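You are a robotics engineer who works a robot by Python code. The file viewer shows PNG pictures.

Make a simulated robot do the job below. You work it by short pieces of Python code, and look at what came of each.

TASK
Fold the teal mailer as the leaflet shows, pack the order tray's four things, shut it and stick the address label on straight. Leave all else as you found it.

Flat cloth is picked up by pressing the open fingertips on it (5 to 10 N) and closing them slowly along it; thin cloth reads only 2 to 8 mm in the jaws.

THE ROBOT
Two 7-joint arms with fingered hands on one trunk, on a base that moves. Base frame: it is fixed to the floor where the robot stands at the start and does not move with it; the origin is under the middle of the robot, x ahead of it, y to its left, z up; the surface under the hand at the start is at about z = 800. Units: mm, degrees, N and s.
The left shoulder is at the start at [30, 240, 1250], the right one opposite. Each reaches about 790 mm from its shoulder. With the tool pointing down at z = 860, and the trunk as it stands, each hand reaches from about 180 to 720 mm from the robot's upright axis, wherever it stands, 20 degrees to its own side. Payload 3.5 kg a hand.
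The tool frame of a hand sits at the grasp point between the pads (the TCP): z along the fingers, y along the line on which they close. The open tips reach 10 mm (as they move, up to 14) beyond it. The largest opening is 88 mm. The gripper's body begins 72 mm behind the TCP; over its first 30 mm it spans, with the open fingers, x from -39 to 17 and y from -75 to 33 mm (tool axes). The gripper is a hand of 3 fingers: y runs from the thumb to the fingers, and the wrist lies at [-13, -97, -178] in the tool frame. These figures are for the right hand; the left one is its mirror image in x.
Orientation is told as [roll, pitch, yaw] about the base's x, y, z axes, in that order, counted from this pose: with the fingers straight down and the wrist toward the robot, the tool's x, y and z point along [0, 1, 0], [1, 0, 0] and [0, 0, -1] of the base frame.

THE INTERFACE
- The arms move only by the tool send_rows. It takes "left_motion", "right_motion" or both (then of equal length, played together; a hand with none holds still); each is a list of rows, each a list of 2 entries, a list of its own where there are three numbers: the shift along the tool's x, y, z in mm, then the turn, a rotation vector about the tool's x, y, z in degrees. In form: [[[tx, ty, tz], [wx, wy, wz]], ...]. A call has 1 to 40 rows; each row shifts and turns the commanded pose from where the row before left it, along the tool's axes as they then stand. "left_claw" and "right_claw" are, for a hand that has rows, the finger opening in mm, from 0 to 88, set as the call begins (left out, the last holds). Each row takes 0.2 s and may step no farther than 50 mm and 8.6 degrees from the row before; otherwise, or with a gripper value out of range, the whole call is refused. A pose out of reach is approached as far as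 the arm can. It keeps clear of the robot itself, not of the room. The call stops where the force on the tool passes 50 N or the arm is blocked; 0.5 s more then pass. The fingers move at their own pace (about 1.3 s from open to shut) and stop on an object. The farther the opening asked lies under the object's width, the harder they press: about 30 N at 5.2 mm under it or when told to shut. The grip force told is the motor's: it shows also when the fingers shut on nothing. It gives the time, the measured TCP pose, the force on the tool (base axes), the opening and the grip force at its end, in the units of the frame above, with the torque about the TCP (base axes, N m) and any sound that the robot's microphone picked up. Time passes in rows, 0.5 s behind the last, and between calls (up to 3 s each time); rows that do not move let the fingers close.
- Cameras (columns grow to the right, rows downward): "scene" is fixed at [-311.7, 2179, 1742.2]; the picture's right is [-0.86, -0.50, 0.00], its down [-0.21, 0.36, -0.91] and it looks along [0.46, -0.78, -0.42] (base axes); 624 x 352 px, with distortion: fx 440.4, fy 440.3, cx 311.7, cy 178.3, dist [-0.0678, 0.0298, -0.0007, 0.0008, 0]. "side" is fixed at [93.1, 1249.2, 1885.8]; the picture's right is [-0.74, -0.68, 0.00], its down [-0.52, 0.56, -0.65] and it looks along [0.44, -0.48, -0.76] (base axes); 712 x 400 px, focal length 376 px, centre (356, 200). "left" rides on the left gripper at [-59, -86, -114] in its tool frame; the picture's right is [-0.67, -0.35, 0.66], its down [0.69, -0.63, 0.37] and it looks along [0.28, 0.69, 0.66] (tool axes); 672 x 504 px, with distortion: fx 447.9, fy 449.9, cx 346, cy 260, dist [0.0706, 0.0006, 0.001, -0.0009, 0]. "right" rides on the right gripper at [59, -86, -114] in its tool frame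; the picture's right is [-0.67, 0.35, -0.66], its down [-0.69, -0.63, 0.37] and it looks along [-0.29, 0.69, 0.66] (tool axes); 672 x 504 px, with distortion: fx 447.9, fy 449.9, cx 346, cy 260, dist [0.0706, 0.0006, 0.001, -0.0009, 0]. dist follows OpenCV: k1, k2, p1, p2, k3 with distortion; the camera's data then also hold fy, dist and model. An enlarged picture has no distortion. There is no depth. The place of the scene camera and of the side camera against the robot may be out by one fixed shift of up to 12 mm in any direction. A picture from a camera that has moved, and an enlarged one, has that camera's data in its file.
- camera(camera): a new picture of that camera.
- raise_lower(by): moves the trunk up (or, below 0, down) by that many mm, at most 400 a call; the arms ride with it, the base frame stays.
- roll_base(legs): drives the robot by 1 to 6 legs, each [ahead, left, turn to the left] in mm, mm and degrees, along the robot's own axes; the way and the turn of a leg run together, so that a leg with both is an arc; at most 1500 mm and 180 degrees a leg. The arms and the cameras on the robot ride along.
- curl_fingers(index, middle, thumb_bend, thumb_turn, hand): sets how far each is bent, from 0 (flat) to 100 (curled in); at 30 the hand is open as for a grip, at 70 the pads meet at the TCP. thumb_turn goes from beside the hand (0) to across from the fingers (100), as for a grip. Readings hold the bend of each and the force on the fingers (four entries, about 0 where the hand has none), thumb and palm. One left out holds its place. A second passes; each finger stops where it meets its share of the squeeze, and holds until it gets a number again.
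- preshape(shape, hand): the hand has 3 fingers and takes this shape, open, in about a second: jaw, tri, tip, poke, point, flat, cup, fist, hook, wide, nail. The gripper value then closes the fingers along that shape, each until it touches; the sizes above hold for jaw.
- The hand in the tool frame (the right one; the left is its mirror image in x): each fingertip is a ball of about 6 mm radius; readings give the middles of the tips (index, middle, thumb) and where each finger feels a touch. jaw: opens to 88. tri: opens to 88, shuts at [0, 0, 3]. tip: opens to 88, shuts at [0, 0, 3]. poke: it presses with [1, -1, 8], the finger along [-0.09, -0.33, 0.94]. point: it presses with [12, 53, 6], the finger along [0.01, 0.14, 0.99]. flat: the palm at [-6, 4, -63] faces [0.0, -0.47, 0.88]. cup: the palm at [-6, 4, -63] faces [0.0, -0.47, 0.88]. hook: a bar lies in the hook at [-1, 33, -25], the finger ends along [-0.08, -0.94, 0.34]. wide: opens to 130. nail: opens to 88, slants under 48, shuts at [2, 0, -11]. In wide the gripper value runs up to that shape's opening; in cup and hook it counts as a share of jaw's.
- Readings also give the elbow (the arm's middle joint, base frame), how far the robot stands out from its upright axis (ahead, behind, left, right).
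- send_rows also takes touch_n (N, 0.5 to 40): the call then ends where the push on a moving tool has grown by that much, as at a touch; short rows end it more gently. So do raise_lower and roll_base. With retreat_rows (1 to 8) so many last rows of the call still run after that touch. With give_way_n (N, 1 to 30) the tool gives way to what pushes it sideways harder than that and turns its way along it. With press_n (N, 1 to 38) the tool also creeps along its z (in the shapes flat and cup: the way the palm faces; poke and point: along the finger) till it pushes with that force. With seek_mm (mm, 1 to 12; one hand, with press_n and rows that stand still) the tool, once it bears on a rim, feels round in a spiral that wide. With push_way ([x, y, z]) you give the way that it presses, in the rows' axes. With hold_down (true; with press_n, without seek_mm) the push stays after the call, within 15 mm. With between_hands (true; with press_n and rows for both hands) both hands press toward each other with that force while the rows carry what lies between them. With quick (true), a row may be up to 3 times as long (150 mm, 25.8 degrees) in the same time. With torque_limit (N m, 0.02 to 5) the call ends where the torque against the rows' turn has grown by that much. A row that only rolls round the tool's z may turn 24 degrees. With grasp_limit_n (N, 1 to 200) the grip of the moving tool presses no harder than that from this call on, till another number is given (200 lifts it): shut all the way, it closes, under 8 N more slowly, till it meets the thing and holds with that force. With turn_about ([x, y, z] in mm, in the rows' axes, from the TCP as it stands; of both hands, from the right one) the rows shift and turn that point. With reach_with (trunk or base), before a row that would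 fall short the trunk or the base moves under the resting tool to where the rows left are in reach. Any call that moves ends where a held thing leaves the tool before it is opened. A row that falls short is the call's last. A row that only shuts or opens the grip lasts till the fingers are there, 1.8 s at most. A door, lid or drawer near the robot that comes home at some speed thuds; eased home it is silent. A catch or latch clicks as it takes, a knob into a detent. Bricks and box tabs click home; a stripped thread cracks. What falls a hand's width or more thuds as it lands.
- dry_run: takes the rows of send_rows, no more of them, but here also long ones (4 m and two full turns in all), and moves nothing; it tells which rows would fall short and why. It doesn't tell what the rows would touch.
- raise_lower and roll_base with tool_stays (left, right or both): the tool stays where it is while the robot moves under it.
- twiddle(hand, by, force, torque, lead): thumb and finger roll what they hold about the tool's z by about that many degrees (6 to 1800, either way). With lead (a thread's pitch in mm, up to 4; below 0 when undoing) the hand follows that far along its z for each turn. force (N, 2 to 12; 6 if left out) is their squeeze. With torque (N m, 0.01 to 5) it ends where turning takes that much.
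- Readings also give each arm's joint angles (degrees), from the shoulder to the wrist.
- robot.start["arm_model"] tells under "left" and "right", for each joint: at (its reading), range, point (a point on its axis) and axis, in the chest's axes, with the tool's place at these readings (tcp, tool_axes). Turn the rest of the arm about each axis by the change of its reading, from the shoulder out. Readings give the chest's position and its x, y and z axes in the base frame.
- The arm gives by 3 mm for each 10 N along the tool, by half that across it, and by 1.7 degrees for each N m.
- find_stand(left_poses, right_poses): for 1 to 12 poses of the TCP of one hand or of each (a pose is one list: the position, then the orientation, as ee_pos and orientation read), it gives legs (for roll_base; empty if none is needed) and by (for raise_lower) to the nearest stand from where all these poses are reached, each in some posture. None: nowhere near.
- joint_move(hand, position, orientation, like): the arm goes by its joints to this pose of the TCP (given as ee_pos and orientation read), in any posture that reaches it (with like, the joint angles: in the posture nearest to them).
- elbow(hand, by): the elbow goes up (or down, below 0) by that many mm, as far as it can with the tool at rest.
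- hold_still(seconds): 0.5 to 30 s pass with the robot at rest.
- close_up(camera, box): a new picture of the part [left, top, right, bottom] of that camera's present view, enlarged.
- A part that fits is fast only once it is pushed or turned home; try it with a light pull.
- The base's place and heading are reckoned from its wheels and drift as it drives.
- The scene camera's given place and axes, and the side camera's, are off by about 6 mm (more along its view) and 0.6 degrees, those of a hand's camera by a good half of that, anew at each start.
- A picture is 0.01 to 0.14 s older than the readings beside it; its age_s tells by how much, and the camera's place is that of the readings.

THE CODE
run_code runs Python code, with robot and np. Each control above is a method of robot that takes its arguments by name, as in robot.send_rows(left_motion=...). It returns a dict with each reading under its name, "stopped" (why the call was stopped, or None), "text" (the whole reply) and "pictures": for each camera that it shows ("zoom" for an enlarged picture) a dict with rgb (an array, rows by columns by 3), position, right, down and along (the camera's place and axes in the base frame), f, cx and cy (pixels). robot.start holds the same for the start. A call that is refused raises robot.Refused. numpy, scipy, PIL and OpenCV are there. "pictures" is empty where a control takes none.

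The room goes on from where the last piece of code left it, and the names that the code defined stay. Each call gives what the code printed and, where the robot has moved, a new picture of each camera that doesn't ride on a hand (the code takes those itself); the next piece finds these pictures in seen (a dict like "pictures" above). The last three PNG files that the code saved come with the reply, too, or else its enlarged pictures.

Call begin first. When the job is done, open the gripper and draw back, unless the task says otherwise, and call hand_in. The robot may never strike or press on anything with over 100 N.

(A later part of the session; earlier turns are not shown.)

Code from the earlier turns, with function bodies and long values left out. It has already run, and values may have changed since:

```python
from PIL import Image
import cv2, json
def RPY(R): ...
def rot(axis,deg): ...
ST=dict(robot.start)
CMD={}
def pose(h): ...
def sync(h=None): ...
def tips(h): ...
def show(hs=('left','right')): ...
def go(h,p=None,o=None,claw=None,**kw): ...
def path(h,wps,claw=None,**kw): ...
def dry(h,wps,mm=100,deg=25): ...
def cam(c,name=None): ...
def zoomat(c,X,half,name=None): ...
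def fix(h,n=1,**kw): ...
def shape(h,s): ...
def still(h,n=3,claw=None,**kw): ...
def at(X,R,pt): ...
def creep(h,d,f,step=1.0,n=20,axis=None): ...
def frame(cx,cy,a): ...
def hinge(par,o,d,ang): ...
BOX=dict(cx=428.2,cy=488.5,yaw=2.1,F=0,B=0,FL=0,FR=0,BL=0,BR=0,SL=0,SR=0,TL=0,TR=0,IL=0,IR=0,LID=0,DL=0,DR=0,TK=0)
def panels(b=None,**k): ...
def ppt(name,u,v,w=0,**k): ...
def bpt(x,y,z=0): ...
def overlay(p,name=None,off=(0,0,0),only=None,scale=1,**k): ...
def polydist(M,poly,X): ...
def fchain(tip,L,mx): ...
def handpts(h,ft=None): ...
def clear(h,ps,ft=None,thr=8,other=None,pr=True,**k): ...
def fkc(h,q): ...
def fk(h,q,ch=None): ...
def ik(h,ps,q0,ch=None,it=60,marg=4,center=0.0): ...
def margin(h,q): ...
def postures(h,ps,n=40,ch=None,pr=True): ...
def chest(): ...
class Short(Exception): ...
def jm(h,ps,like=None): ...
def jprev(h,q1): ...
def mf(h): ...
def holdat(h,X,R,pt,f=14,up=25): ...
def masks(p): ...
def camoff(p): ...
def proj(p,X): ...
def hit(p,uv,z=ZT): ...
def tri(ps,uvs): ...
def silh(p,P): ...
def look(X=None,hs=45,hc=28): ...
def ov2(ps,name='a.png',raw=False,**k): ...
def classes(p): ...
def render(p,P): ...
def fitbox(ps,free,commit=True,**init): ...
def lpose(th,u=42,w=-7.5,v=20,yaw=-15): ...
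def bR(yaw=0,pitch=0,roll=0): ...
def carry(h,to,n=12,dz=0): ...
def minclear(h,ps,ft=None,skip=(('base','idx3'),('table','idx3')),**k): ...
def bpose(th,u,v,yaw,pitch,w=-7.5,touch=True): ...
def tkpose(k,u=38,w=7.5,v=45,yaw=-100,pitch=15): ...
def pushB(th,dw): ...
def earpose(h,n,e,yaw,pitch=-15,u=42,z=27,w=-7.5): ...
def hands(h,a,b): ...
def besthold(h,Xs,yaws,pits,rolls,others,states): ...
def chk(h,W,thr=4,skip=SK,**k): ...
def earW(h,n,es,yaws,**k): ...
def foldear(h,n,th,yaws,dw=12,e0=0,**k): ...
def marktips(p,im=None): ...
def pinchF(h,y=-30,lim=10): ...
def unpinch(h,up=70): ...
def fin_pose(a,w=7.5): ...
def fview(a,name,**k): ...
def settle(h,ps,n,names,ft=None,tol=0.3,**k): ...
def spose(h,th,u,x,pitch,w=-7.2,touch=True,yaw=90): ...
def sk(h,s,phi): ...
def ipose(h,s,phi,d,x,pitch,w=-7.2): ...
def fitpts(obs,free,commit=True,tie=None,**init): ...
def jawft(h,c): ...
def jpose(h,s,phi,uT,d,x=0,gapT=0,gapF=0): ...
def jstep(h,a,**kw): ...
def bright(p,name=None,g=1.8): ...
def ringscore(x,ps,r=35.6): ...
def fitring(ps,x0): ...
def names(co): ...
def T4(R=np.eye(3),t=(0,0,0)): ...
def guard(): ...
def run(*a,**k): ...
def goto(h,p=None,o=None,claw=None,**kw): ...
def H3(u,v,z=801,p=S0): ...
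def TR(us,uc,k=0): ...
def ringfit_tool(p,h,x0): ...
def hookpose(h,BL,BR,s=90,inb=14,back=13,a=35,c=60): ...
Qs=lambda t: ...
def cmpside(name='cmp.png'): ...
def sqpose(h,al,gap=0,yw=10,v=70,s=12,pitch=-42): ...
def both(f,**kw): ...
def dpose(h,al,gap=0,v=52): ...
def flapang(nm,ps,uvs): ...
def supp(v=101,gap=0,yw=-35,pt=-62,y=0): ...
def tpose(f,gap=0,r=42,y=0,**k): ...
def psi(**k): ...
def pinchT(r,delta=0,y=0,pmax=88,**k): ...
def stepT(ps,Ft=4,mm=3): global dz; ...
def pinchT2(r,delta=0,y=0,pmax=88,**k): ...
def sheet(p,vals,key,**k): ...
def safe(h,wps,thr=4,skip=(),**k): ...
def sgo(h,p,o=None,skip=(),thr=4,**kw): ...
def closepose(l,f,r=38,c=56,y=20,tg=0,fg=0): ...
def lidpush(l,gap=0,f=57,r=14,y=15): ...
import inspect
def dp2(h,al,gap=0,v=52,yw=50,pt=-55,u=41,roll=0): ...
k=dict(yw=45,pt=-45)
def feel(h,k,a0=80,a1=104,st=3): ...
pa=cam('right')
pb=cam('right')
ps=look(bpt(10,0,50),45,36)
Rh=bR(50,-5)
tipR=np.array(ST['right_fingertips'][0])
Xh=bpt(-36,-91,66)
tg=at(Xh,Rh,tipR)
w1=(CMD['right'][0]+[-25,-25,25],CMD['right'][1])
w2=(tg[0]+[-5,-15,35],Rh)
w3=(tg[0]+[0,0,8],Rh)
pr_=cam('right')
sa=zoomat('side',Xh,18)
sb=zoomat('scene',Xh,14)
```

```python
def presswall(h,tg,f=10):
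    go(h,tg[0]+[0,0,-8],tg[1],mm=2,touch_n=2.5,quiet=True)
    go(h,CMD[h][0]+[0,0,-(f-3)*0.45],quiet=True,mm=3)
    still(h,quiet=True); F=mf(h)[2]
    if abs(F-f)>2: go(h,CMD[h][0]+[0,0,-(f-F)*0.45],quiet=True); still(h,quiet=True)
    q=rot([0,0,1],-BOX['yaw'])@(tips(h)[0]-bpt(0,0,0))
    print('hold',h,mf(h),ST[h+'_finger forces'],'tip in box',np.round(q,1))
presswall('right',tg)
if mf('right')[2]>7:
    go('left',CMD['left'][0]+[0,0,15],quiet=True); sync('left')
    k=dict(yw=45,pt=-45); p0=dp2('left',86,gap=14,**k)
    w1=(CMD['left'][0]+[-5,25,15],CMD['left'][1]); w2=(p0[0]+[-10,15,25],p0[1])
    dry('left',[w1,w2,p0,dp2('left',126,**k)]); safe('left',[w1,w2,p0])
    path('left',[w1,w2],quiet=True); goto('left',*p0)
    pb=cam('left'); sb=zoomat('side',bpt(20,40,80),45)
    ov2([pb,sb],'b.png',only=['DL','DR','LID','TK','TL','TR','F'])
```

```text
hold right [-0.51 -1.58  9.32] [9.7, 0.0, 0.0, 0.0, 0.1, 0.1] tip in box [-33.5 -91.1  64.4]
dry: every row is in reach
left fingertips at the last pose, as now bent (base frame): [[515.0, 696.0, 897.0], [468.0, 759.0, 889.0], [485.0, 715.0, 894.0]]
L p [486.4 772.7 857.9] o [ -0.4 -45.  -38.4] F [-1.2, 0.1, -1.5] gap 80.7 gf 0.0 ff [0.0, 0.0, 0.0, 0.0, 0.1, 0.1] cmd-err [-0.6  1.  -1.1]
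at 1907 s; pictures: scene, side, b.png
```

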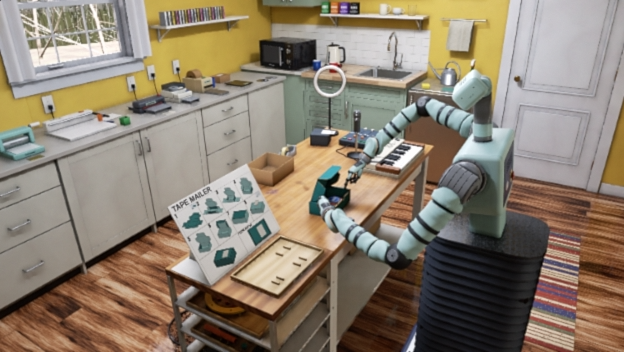

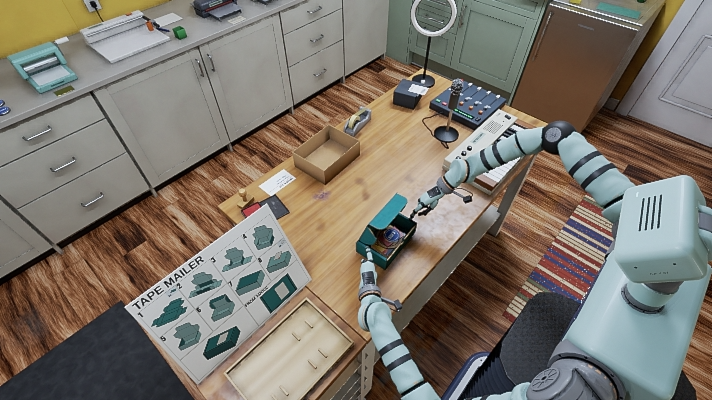

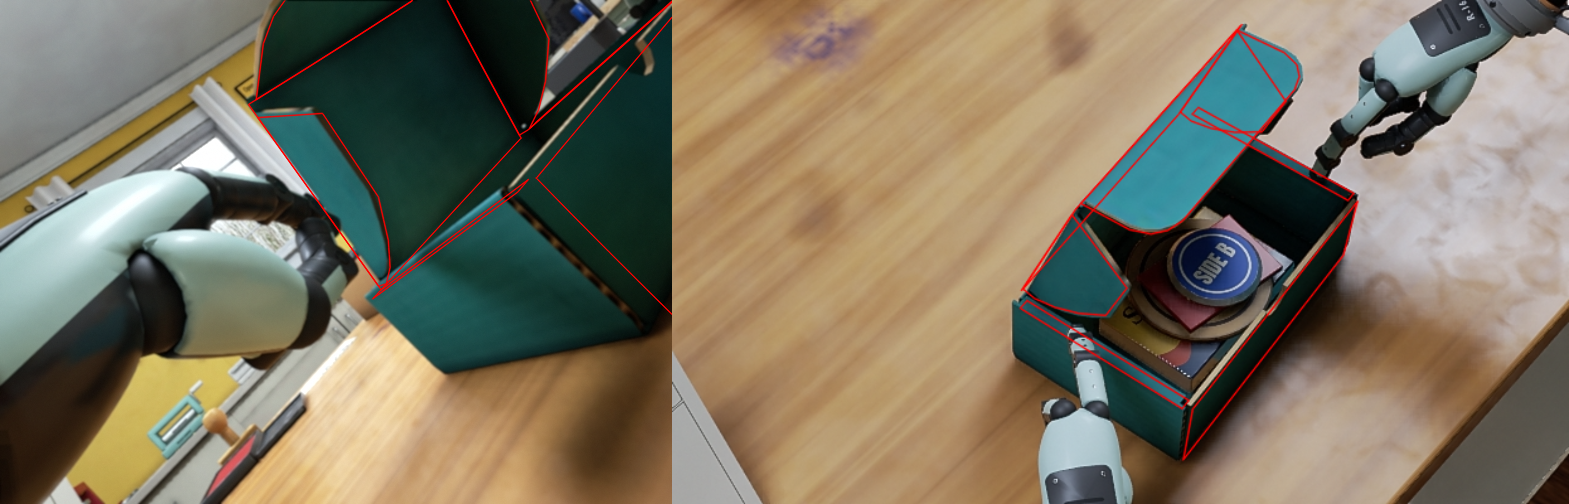

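```python
feel('left',k,a0=74)
path('left',[dp2('left',a,**k) for a in(100,107,114,120,124,127)],quiet=True); still('left',quiet=True); print(mf('left'),ST['left_finger forces'],np.round(tips('left')[0],1),np.round(ppt('DL',41,-52,-7,DL=127),1))
pa=cam('left'); sa=zoomat('side',bpt(20,40,80),45)
ov2([pa,sa],'a.png',only=['DL','DR','LID','TK','TL','TR','F'],DL=125)
path('left',[dp2('left',a,**k) for a in(120,110,100,90,84)],quiet=True)
feel('left',k,a0=84,a1=108)
go('left',*dp2('left',86,gap=14,**k),quiet=True); fix('left')
pb=cam('left'); sb=zoomat('side',bpt(20,40,80),45)
ov2([pb,sb],'b.png',only=['DL','DR','LID','TK','TL','TR','F'],DL=95)
```

```text
[(np.float64(68.6), 0.1), (np.float64(70.5), 0.0), (np.float64(75.0), 0.1), (np.float64(77.8), 0.0), (np.float64(84.0), 0.0), (np.float64(86.6), 0.4), (np.float64(90.1), 0.1), (np.float64(93.5), 0.2), (np.float64(95.3), 0.6)]
[-0.36  1.28 -0.21] [1.4, 0.0, 0.1, 0.0, 0.0, 0.0] [517.4 697.1 899.4] [514.7 695.8 897.6]
[(np.float64(82.1), 0.1), (np.float64(86.5), 0.0), (np.float64(88.4), 0.0), (np.float64(91.7), 0.0), (np.float64(91.6), 0.2), (np.float64(98.5), 0.2), (np.float64(100.8), 0.4), (np.float64(104.1), 0.5)]
at 1933 s; pictures: scene, side, a.png, b.png
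```

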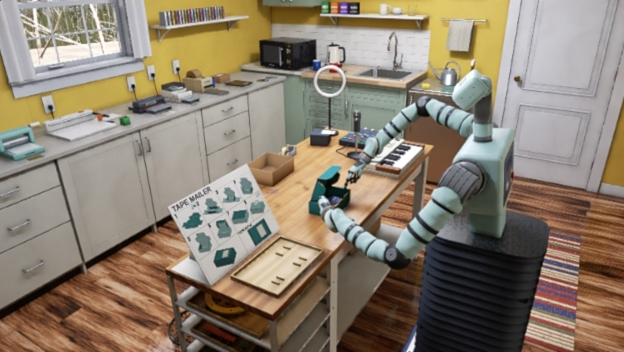

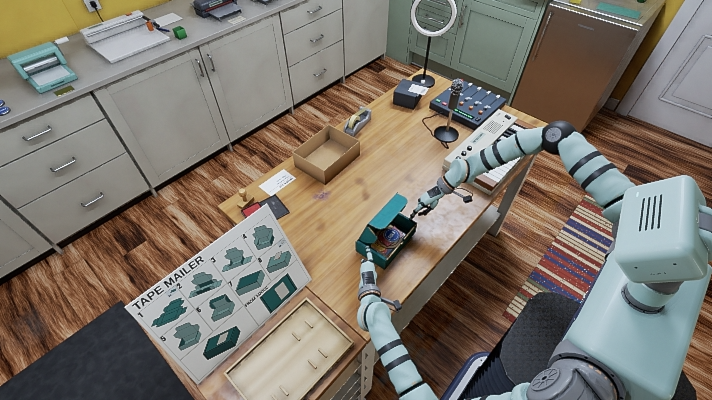

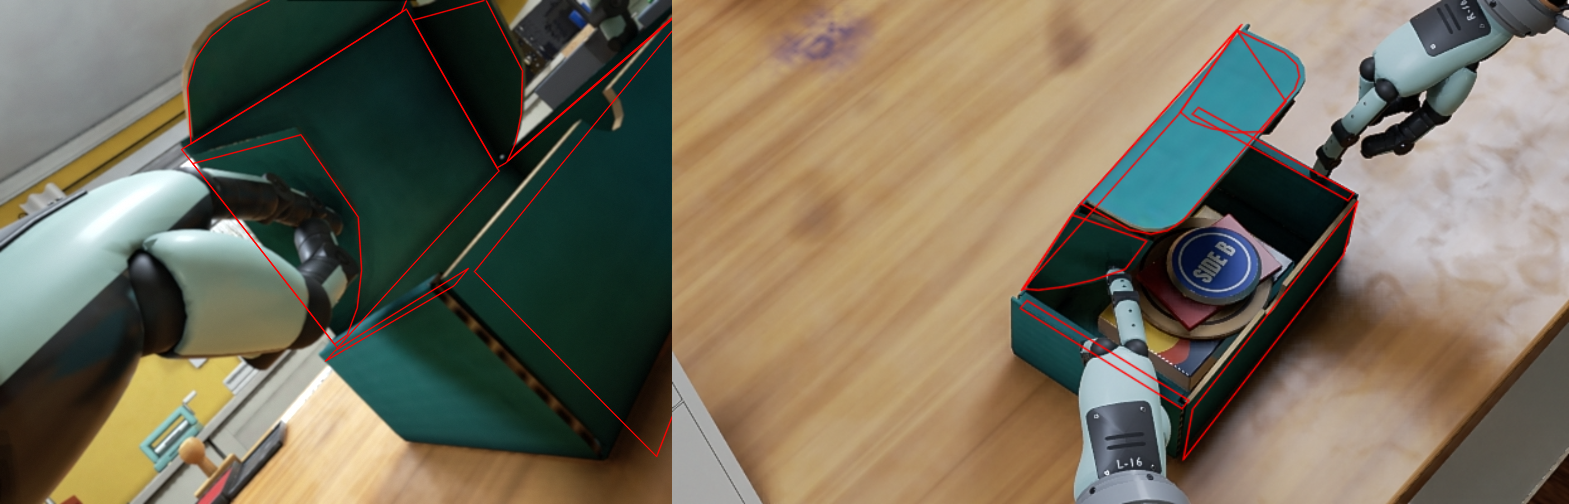

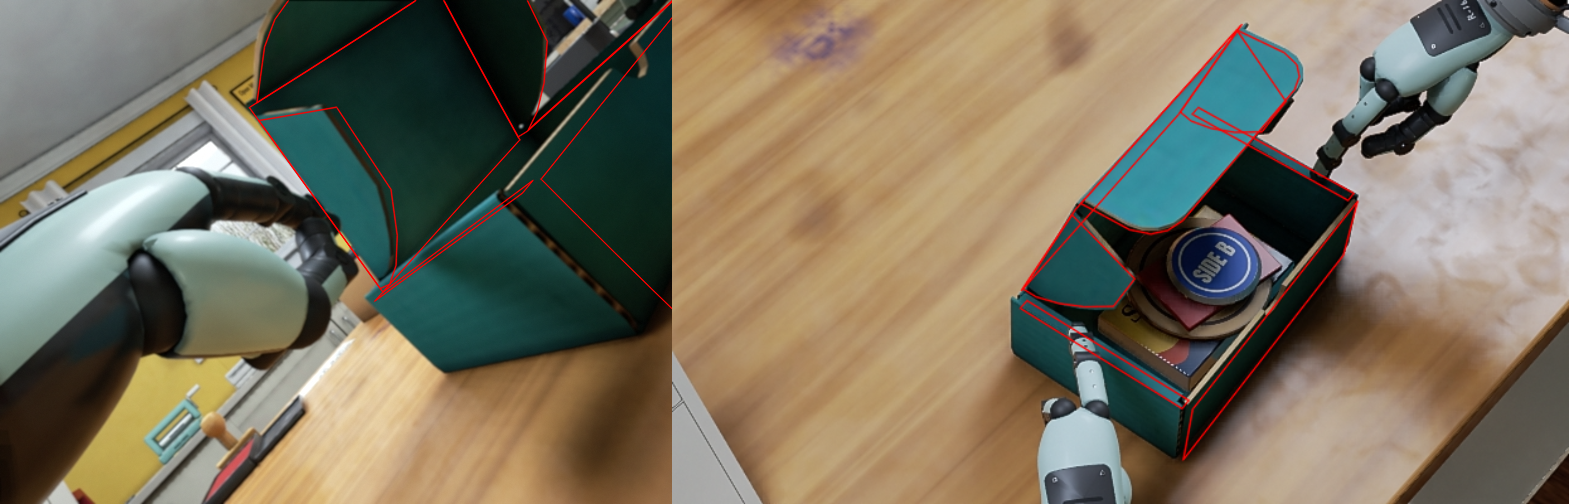

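```python
BOX.update(DL=95,LID=23,TK=68,yaw=5.6,cx=509.5)
sync('left')
w1=(CMD['left'][0]+[-15,25,30],CMD['left'][1]); w2=(bpt(-60,150,200),bR(-20,-20)); 
safe('left',[w1,w2]); path('left',[w1,w2],quiet=True); fix('left')
shape('left','jaw'); still('left',8,claw=0,grasp_limit_n=6,quiet=True); sync('left'); print(ST['left_fingertips'])
def lp(l,gap=0,f=68,r=12,y=-15):
    R=bR(0,-np.interp(l,[20,62],[0,20]))
    return at(ppt('TK',r,y,-(7.5+gap),LID=l,TK=f),R,[0,0,3])
w3=(bpt(-20,30,215),bR(0,-5))
dry('left',[w3,lp(23,15)]+[lp(l) for l in(23,30,40,50,60,66)])
for l in(23,40,55,66): print(l,np.round(lp(l)[0]),end=' '); clear('left',lp(l),LID=l,other=pose('right'),thr=6)
```

```text
[[-4.7, 40.6, 4.9], [9.9, 0.5, 2.3], [-0.7, 1.7, 0.0]]
dry: every row is in reach
left fingertips at the last pose, as now bent (base frame): [[500.0, 611.0, 921.0], [460.0, 623.0, 910.0], [462.0, 612.0, 912.0]]
23 [526. 618. 979.] [('LID', 'mid3', 6.0), ('TK', 'mid3', 1.2)]
40 [494. 614. 960.] [('LID', 'mid3', 4.7), ('TK', 'mid3', 1.2)]
55 [471. 612. 936.] [('LID', 'mid3', 3.6), ('TK', 'mid3', 1.1)]
66 [459. 611. 915.] [('LID', 'mid3', 2.5), ('TK', 'mid3', 1.0)]
at 1945 s; pictures: scene, side
```

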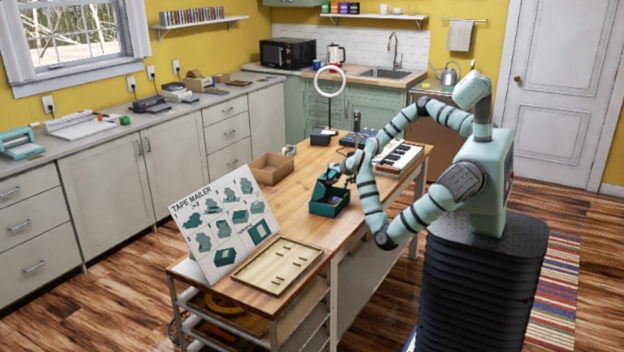

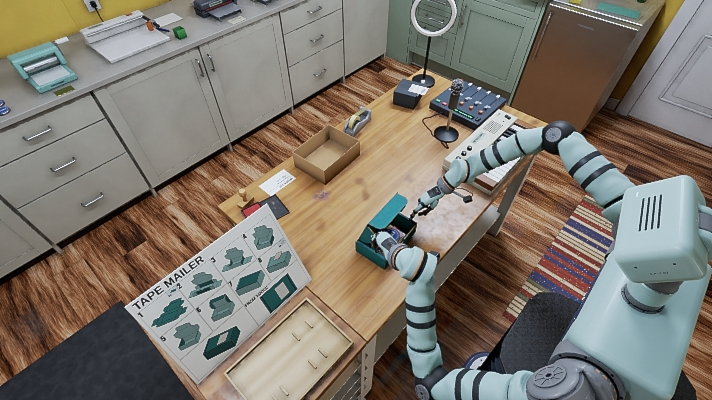

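```python
show('left'); print(ST['left_fingertips'])
still('left',8,claw=88,grasp_limit_n=30,quiet=True); print(ST['left_fingertips'])
still('left',8,claw=10,quiet=True); print(ST['left_fingertips'])
still('left',8,claw=0,grasp_limit_n=6,quiet=True); print(ST['left_fingertips']); show('left')
```

```text
L p [ 434.8  774.5 1002.2] o [ -0.1 -20.1 -14.1] F [0.9, 0.1, -0.2] gap 19.2 gf 6.0 ff [0.1, 0.0, 0.0, 0.0, 0.1, 0.0] cmd-err [0. 0. 0.]
[[-4.7, 40.6, 4.9], [9.9, 0.5, 2.3], [-0.7, 1.7, 0.0]]
[[-5.5, 47.0, 3.3], [9.1, 49.3, 4.7], [0.4, -50.2, 1.5]]
[[-4.7, 11.0, 4.5], [9.0, 10.8, 2.6], [-0.4, -12.2, 1.0]]
[[-5.5, -0.1, 2.9], [8.6, 0.9, 1.6], [1.7, -5.0, 1.8]]
L p [ 434.8  774.5 1002.3] o [ -0.1 -20.1 -14.1] F [0.6, 0.1, 0.5] gap 0.0 gf 5.8 ff [0.1, 0.1, 0.1, 0.1, 0.0, 0.0] cmd-err [0.  0.  0.1]
at 1959 s; pictures: scene, side
```

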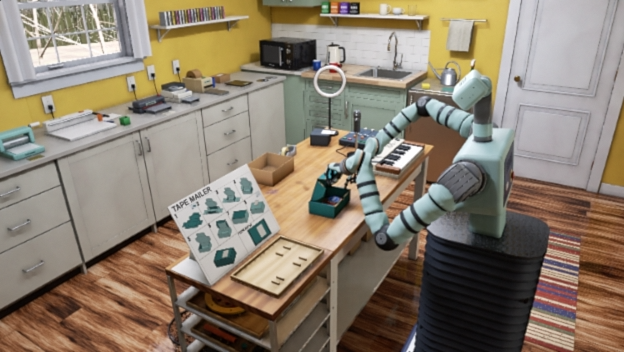

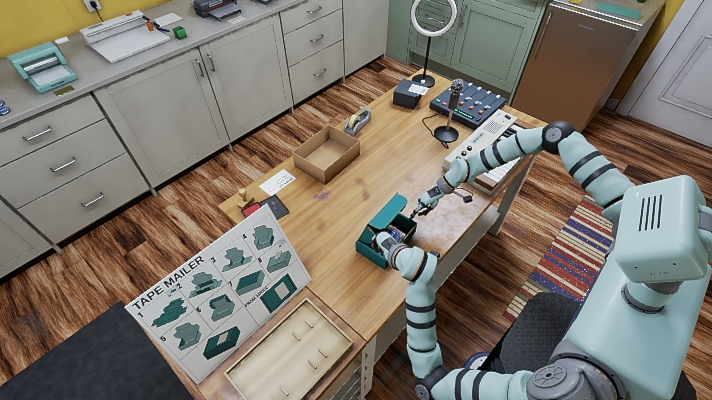

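```python
def lp(l,gap=0,f=68,r=9,y=-15):
    R=bR(0,-np.interp(l,[20,62],[0,20]))
    return at(ppt('TK',r,y,-(7.3+gap),LID=l,TK=f),R,[0,0,3])
sync('left'); safe('left',[w3,lp(23,15)]); path('left',[w3,lp(23,25)],quiet=True); goto('left',*lp(23,6))
for l in(26,31,36,41,46):
    path('left',[lp(l-2.5),lp(l)],quiet=True); still('left',2,quiet=True); print(l,mf('left'),ST['left_finger forces'],mf('right'))
    if np.linalg.norm(mf('left'))>7: break
BOX['LID']=l
pa=cam('right'); sa=zoomat('side',bpt(0,0,70),45); sb=zoomat('scene',bpt(0,0,70),30)
ov2([pa,sa],'a.png',only=['DL','DR','LID','TK','TL','TR','F']); ov2([sb],'b.png',only=['DL','DR','LID','TK','TL','TR','F'])
```

```text
L p [528.  619.1 984.8] o [ 0.  -1.7  5.7] F [0.4, -0.2, 0.8] gap 0.0 gf 6.4 ff [0.0, 0.0, 0.0, 0.1, 0.0, 0.1] cmd-err [-1.4  1.2  0.3]
26 [-0.59 -0.4   2.53] [0.0, 0.0, 0.0, 0.0, 0.0, 0.0] [0.77 0.05 9.75]
31 [-0.13 -0.25  1.52] [0.0, 0.1, 0.1, 0.0, 0.1, 0.0] [0.52 0.27 9.94]
36 [0.24 0.18 1.66] [0.0, 0.0, 0.0, 0.0, 0.0, 0.1] [ 0.12 -0.12  9.65]
41 [-0.72  0.13  3.17] [0.0, 0.0, 0.0, 0.0, 0.1, 0.0] [0.83 0.59 9.6 ]
46 [-0.89 -0.21  2.74] [0.1, 0.0, 0.1, 0.0, 0.1, 0.0] [0.8  0.12 9.68]
at 1970 s; pictures: scene, side, a.png, b.png
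```

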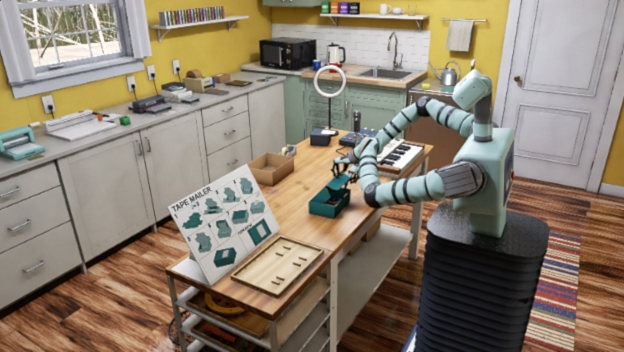

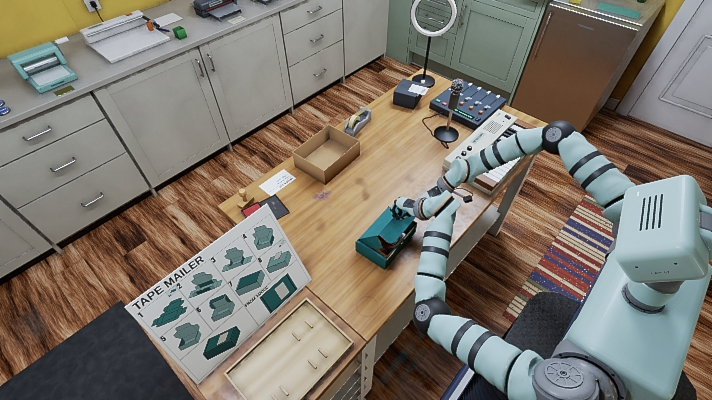

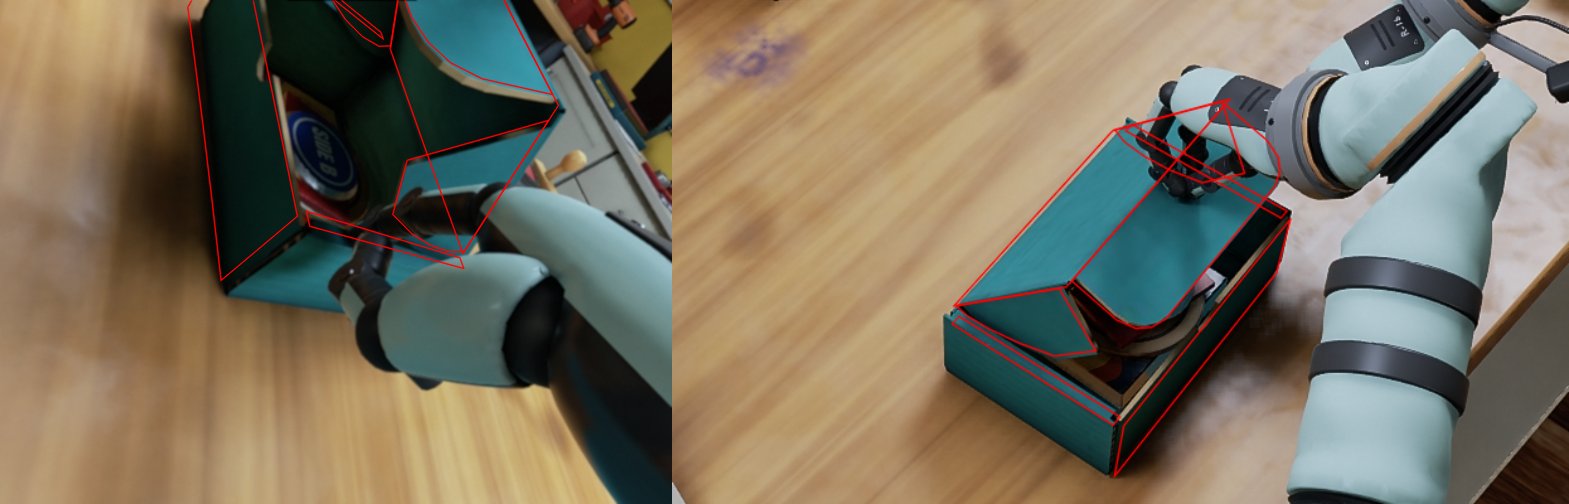

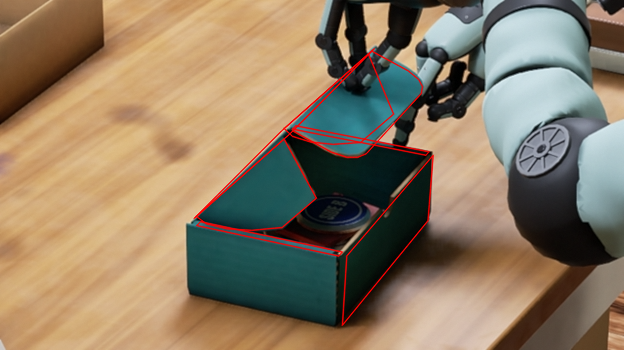

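```python
for l in(51,56,61,67):
    path('left',[lp(l-2.5),lp(l)],quiet=True); still('left',2,quiet=True); print(l,mf('left'),mf('right'))
    if np.linalg.norm(mf('left'))>7: break
BOX['LID']=l
pa=cam('right'); sa=zoomat('side',bpt(0,0,70),45); sb=zoomat('scene',bpt(0,0,70),30)
ov2([pa,sa],'a.png',only=['DL','DR','LID','TK','TL','TR','F']); ov2([sb],'b.png',only=['DL','DR','LID','TK','TL','TR','F'])
for l_,f,r in((45,68,38),(52,72,38),(60,86,38),(66,96,38),(71,96,34),(76,93,28)):
    ps=closepose(l_,f,r,y=-20); print(l_,f,np.round(ps[0]),np.round(RPY(ps[1])),np.round(rot([0,0,1],-BOX['yaw'])@(ppt('TK',52,0,0,LID=l_,TK=f)-bpt(0,0,0)),1))
dry('left',[closepose(l_,f,r,y=-20) for l_,f,r in((45,68,38),(52,72,38),(60,86,38),(66,96,38),(71,96,34),(76,93,28))])
```

```text
51 [-1.24 -0.27  3.24] [1.   0.24 9.73]
56 [-1.82 -1.08  3.32] [0.59 0.54 9.5 ]
61 [-1.68 -0.13  2.21] [0.48 0.44 9.51]
67 [-2.68  0.59  2.54] [ 0.74 -0.09  9.78]
45 68 [496. 610. 935.] [-0. 14.  6.] [-60.2   0.  128.4]
52 72 [488. 609. 924.] [0. 5. 6.] [-66.   -0.  109.6]
60 86 [485. 609. 905.] [ 0. -7.  6.] [-62.9  -0.   82.1]
66 96 [486. 609. 892.] [ -0. -14.   6.] [-56.6   0.   64.6]
71 96 [486. 609. 886.] [  0. -14.   6.] [-56.6   0.   54.1]
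76 93 [485. 609. 881.] [ -0. -13.   6.] [-58.4  -0.   44.3]
dry: every row is in reach
left fingertips at the last pose, as now bent (base frame): [[483.0, 605.0, 879.0], [484.0, 619.0, 879.0], [478.0, 611.0, 878.0]]
at 1975 s; pictures: scene, side, a.png, b.png
```

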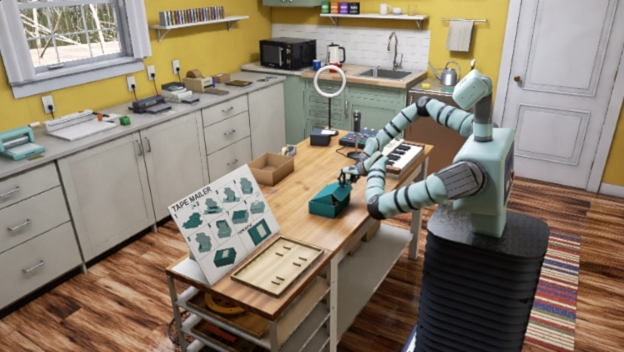

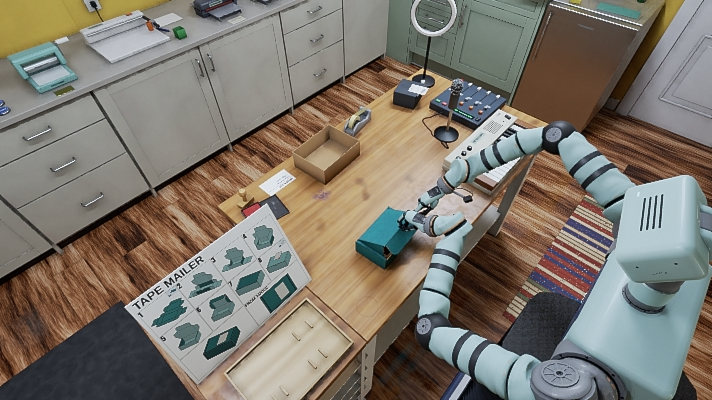

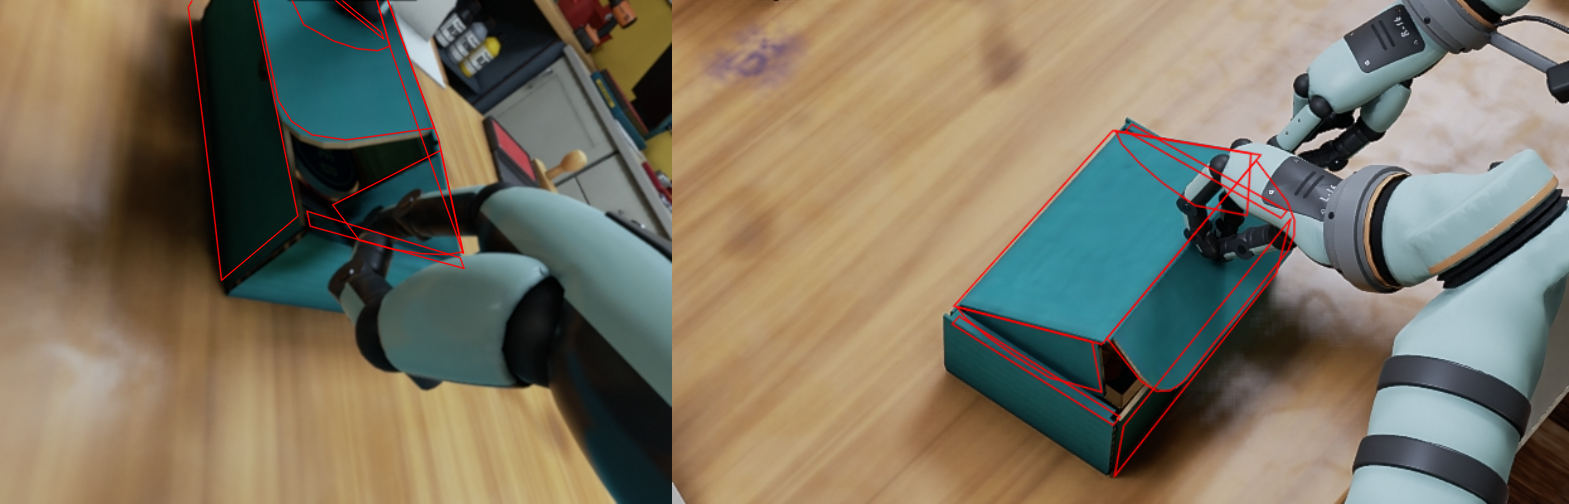

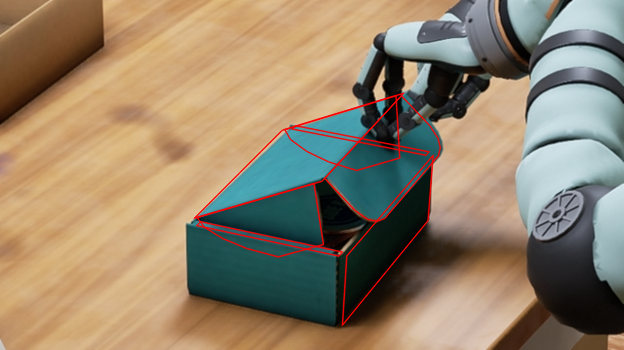

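```python
path('left',[lp(63,2),lp(58,4),lp(53,6),lp(48,10),lp(44,25)],quiet=True)
go('left',CMD['left'][0]+[0,0,20],quiet=True); still('left',8,claw=70,grasp_limit_n=20,quiet=True); show('left')
pa=cam('right'); sa=zoomat('side',bpt(0,0,70),45); sb=zoomat('scene',bpt(0,0,70),30)
Image.fromarray(np.hstack([overlay(sb,only=['LID','TK','F','DL'],LID=v)[:, 150:500] for v in(42,46,50,54)])).save('a.png')
BOX['LID']=47; ov2([pa,sa],'b.png',only=['DL','DR','LID','TK','TL','TR','F'])
```

```text
L p [480.9 614.9 998.7] o [  0.  -11.5   5.7] F [-1.1, 0.7, 0.1] gap 71.4 gf 0.0 ff [0.0, 0.0, 0.0, 0.0, 0.1, 0.0] cmd-err [-1.7  1.6  0.3]
at 1980 s; pictures: scene, side, a.png, b.png
```

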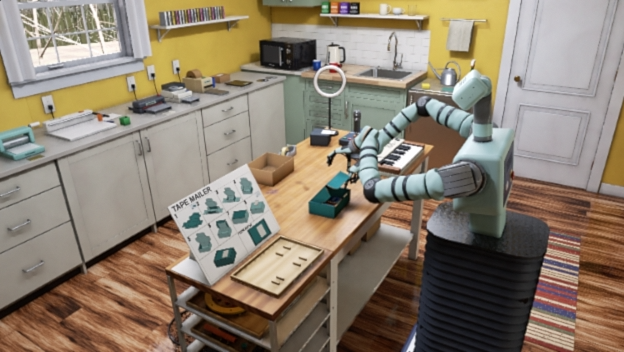

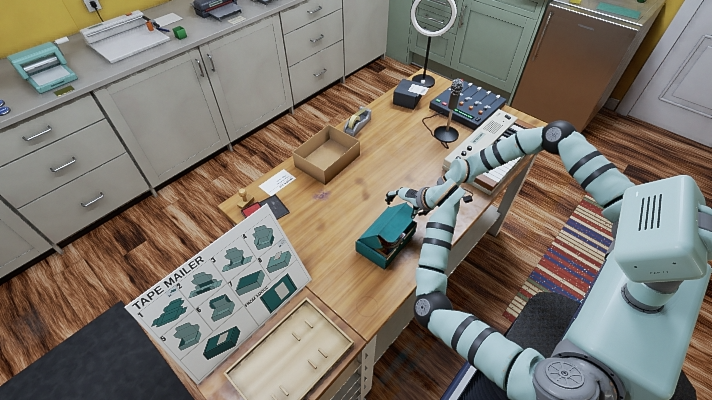

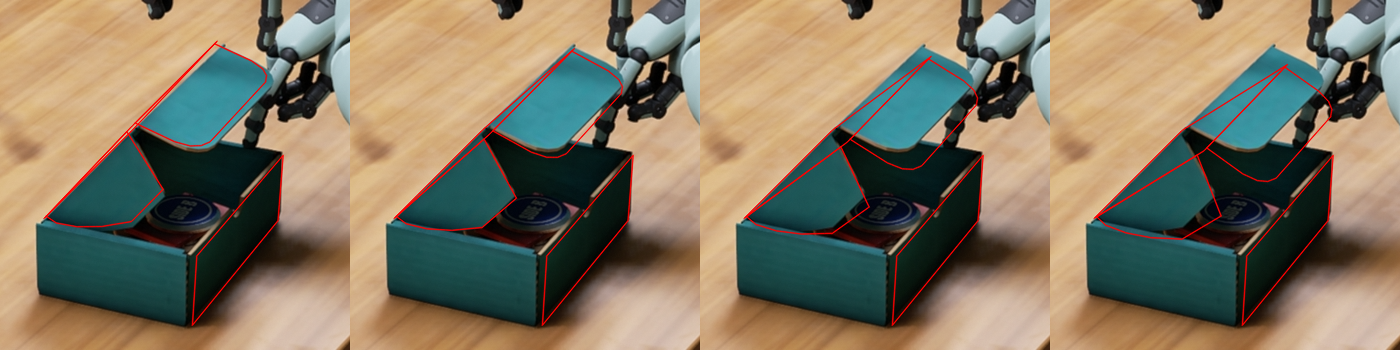

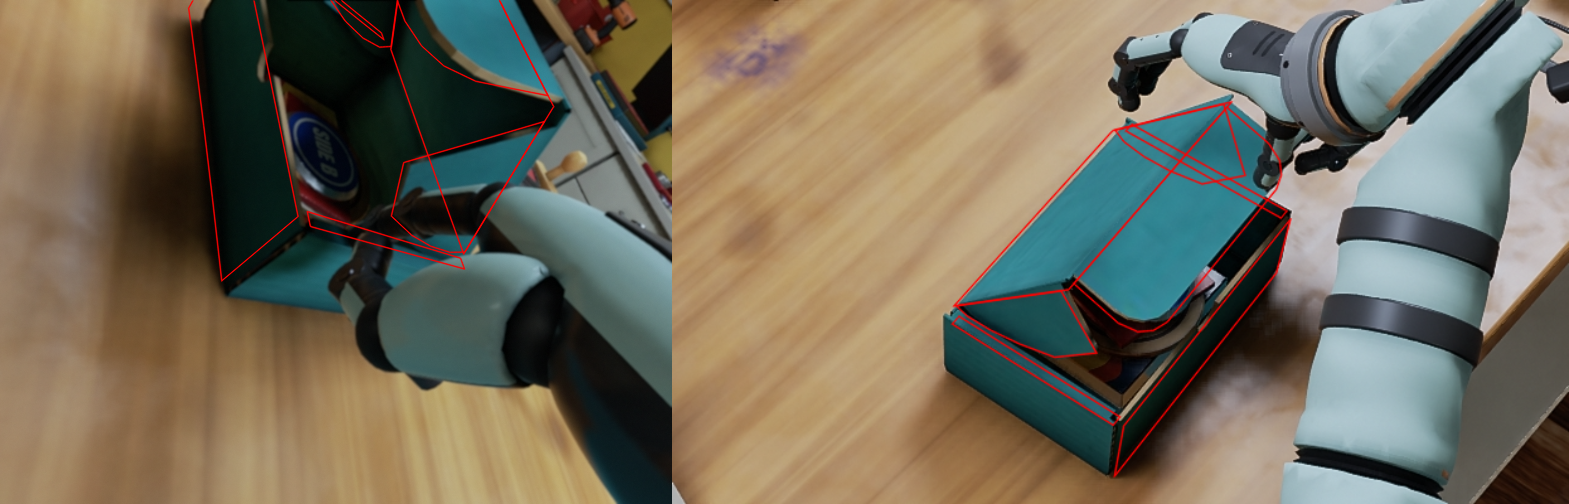

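```python
BOX.update(LID=44.5,TK=64)
still('left',6,claw=56,quiet=True); print(ST['left_fingertips'])
def cp(l,f,r=38,g=0): return closepose(l,f,r,y=-20,tg=g,fg=g)
def fp(l,pitch,v=65.5,g=0): return at(ppt('LID',v,-20,-7-g,LID=l),bR(0,pitch),[0,34,3])
def inbox(X): return np.round((np.asarray(X)-bpt(0,0,0))@rot([0,0,1],BOX['yaw']),1)
seq=[(44.5,64),(50,68),(56,80),(61,92),(64,98),(68,98),(72,97)]
for l,f in seq:
    ps=cp(l,f); print(l,f,np.round(RPY(ps[1])),'F',inbox(ps[0]+ps[1]@[0,34,3]),'T',inbox(ps[0]+ps[1]@[0,-34,3]),'tip',inbox(ppt('TK',52,0,0,LID=l,TK=f)),end=' '); clear('left',ps,LID=l,TK=f,other=pose('right'),thr=3)
for l,pt,f in((73,-8,95),(76,0,92),(82,3,88),(88,3,86),(94,3,83)):
    ps=fp(l,pt); print(l,'F',inbox(ps[0]+ps[1]@[0,34,3]),'T',inbox(ps[0]+ps[1]@[0,-34,3]),end=' '); clear('left',ps,LID=l,TK=f,other=pose('right'),thr=4)
sync('left'); dry('left',[cp(44.5,64,g=15)]+[cp(l,f) for l,f in seq]+[fp(73,-8),fp(76,0),fp(82,3),fp(94,3)])
safe('left',[cp(44.5,64,g=15),cp(44.5,64,g=5)],thr=3); go('left',*cp(44.5,64,g=15),quiet=True); goto('left',*cp(44.5,64,g=5))
print(inbox(tips('left')))
sa=zoomat('side',bpt(-55,60,60),20); sb=zoomat('scene',bpt(-20,0,90),22)
ov2([sa,sb],'a.png',only=['LID','TK','F','TL'])
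```

```text
[[-5.3, 32.9, 4.1], [8.5, 33.9, 2.6], [0.9, -34.6, 3.1]]
44.5 64 [ 0. 16.  6.] F [ 16.7 -20.  124.9] T [-48.7 -20.  143.2] tip [-60.6   0.  132.9] [('LID', 'idx3', -1.5), ('TK', 'th3', 0.2)]
50 68 [-0.  9.  6.] F [ 11.5 -20.  119.3] T [-55.8 -20.  129.4] tip [-65.8   0.  117.3] [('LID', 'idx3', -1.5), ('TK', 'th3', 0.2)]
56 80 [ 0. -1.  6.] F [  9.  -20.  110.7] T [-59.  -20.  109.2] tip [-64.8   0.   94.7] [('LID', 'idx3', -1.5), ('TK', 'th3', 0.3)]
61 92 [ 0. -8.  6.] F [  9.7 -20.  102.4] T [-57.5 -20.   92.4] tip [-58.8   0.   76.8] [('LID', 'idx3', -1.6), ('TK', 'th3', 0.4)]
64 98 [ -0. -12.   6.] F [ 10.7 -20.   97.7] T [-55.8 -20.   83.7] tip [-54.6   0.   68. ] [('LID', 'idx3', -1.6), ('TK', 'th3', 0.4)]
68 98 [  0. -16.   6.] F [  8.1 -20.   93.9] T [-57.3 -20.   75.3] tip [-55.    0.   59.8] [('LID', 'idx3', -1.6), ('TK', 'th3', 0.4)]
72 97 [ -0. -20.   6.] F [  5.2 -20.   90.2] T [-58.7 -20.   67.1] tip [-55.6   0.   51.7] [('F', 'th3', 1.1), ('LID', 'idx3', -1.6), ('TK', 'th3', 0.4)]
73 F [  5.  -20.   89.1] T [-62.3 -20.   79.6] [('LID', 'idx3', -1.5)]
76 F [  3.5 -20.   86. ] T [-64.5 -20.   86. ] [('LID', 'idx3', -1.4)]
82 F [  1.  -20.   79.5] T [-66.9 -20.   83.1] [('LID', 'idx3', -1.3)]
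88 F [ -0.8 -20.   72.9] T [-68.7 -20.   76.4] [('LID', 'idx3', -1.2)]
94 F [ -1.9 -20.   66.1] T [-69.8 -20.   69.6] [('LID', 'idx3', -1.0)]
dry: every row is in reach
left fingertips at the last pose, as now bent (base frame): [[509.0, 606.0, 866.0], [509.0, 620.0, 867.0], [441.0, 604.0, 871.0]]
L p [493.1 610.4 944.7] o [-0.2 12.4  5.7] F [-0.3, 0.1, 0.2] gap 57.4 gf 0.0 ff [0.0, 0.0, 0.1, 0.0, 0.0, 0.0] cmd-err [-2.3  0.9  0.2]
[[ 12.9 -24.2 132.6]
 [ 14.2 -10.4 133.9]
 [-52.8 -18.1 148.1]]
at 1985 s; pictures: scene, side, a.png
```

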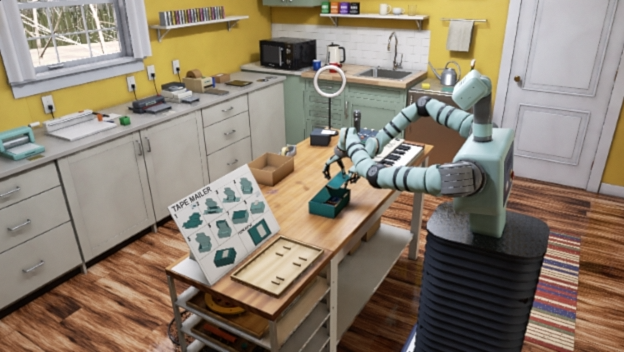

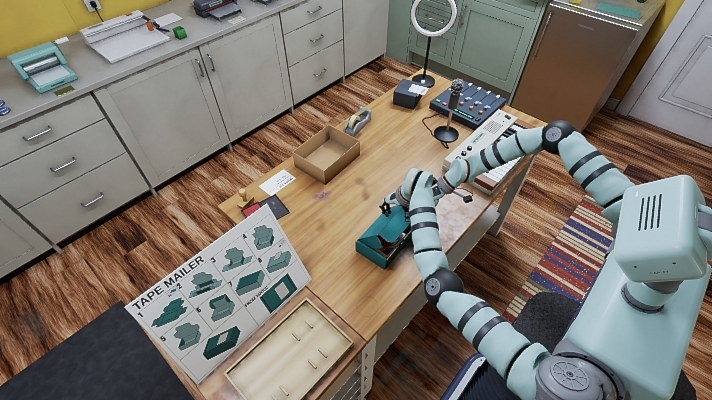

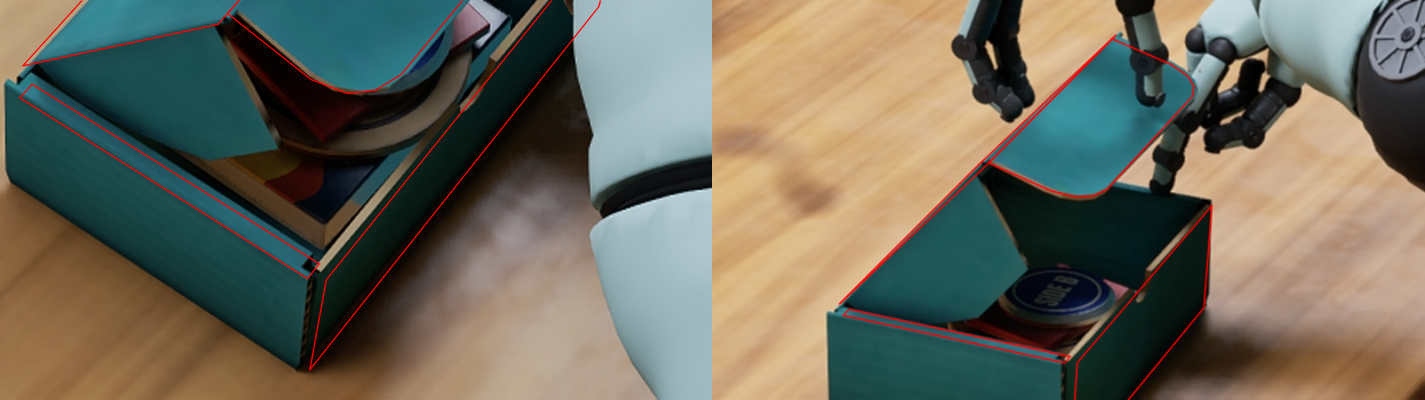

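```python
BOX.update(cx=510.5,F=90)
for l,f in [(44.5,64),(50,68),(56,80),(60,89),(63,96)]:
    path('left',[cp(l,f)],quiet=True,mm=4); still('left',1,quiet=True); print(l,f,mf('left'),ST['left_finger forces'],mf('right'),inbox(tips('left'))[[1,2]].tolist())
    if np.linalg.norm(mf('left'))>9: break
BOX.update(LID=l,TK=f)
pa=zoomat('right',bpt(-55,-60,70),130); sa=zoomat('side',bpt(-55,60,60),20); sb=zoomat('scene',bpt(-40,50,70),16)
ov2([sa,sb],'a.png',only=['LID','TK','F']); ov2([sa,sb],'c.png',raw=True); ov2([pa],'b.png',raw=True)
```

```text
44.5 64 [-0.16 -0.1   0.13] [0.0, 0.1, 0.1, 0.0, 0.1, 0.1] [ 0.28 -0.23 10.38] [[14.6, -11.8, 125.2], [-51.5, -19.5, 143.2]]
50 68 [-0.29 -0.06  0.35] [0.0, 0.0, 0.0, 0.1, 0.5, 0.0] [0.07 0.04 9.58] [[8.7, -10.9, 118.9], [-59.1, -18.5, 128.8]]
56 80 [-1.22  0.18  0.66] [0.0, 0.0, 0.1, 0.0, 1.5, 0.1] [0.55 0.29 9.65] [[5.4, -10.5, 112.2], [-63.0, -19.6, 111.5]]
60 89 [-2.12  0.19  1.32] [0.0, 0.0, 0.0, 0.0, 2.3, 0.0] [0.97 0.09 9.62] [[6.5, -10.2, 106.2], [-61.6, -19.3, 98.7]]
63 96 [-2.77 -0.11  0.89] [0.0, 0.0, 0.0, 0.1, 2.6, 0.0] [ 0.83 -0.02 10.36] [[7.8, -11.0, 101.1], [-59.9, -19.8, 87.8]]
at 1993 s; pictures: scene, side, a.png, c.png, b.png
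```

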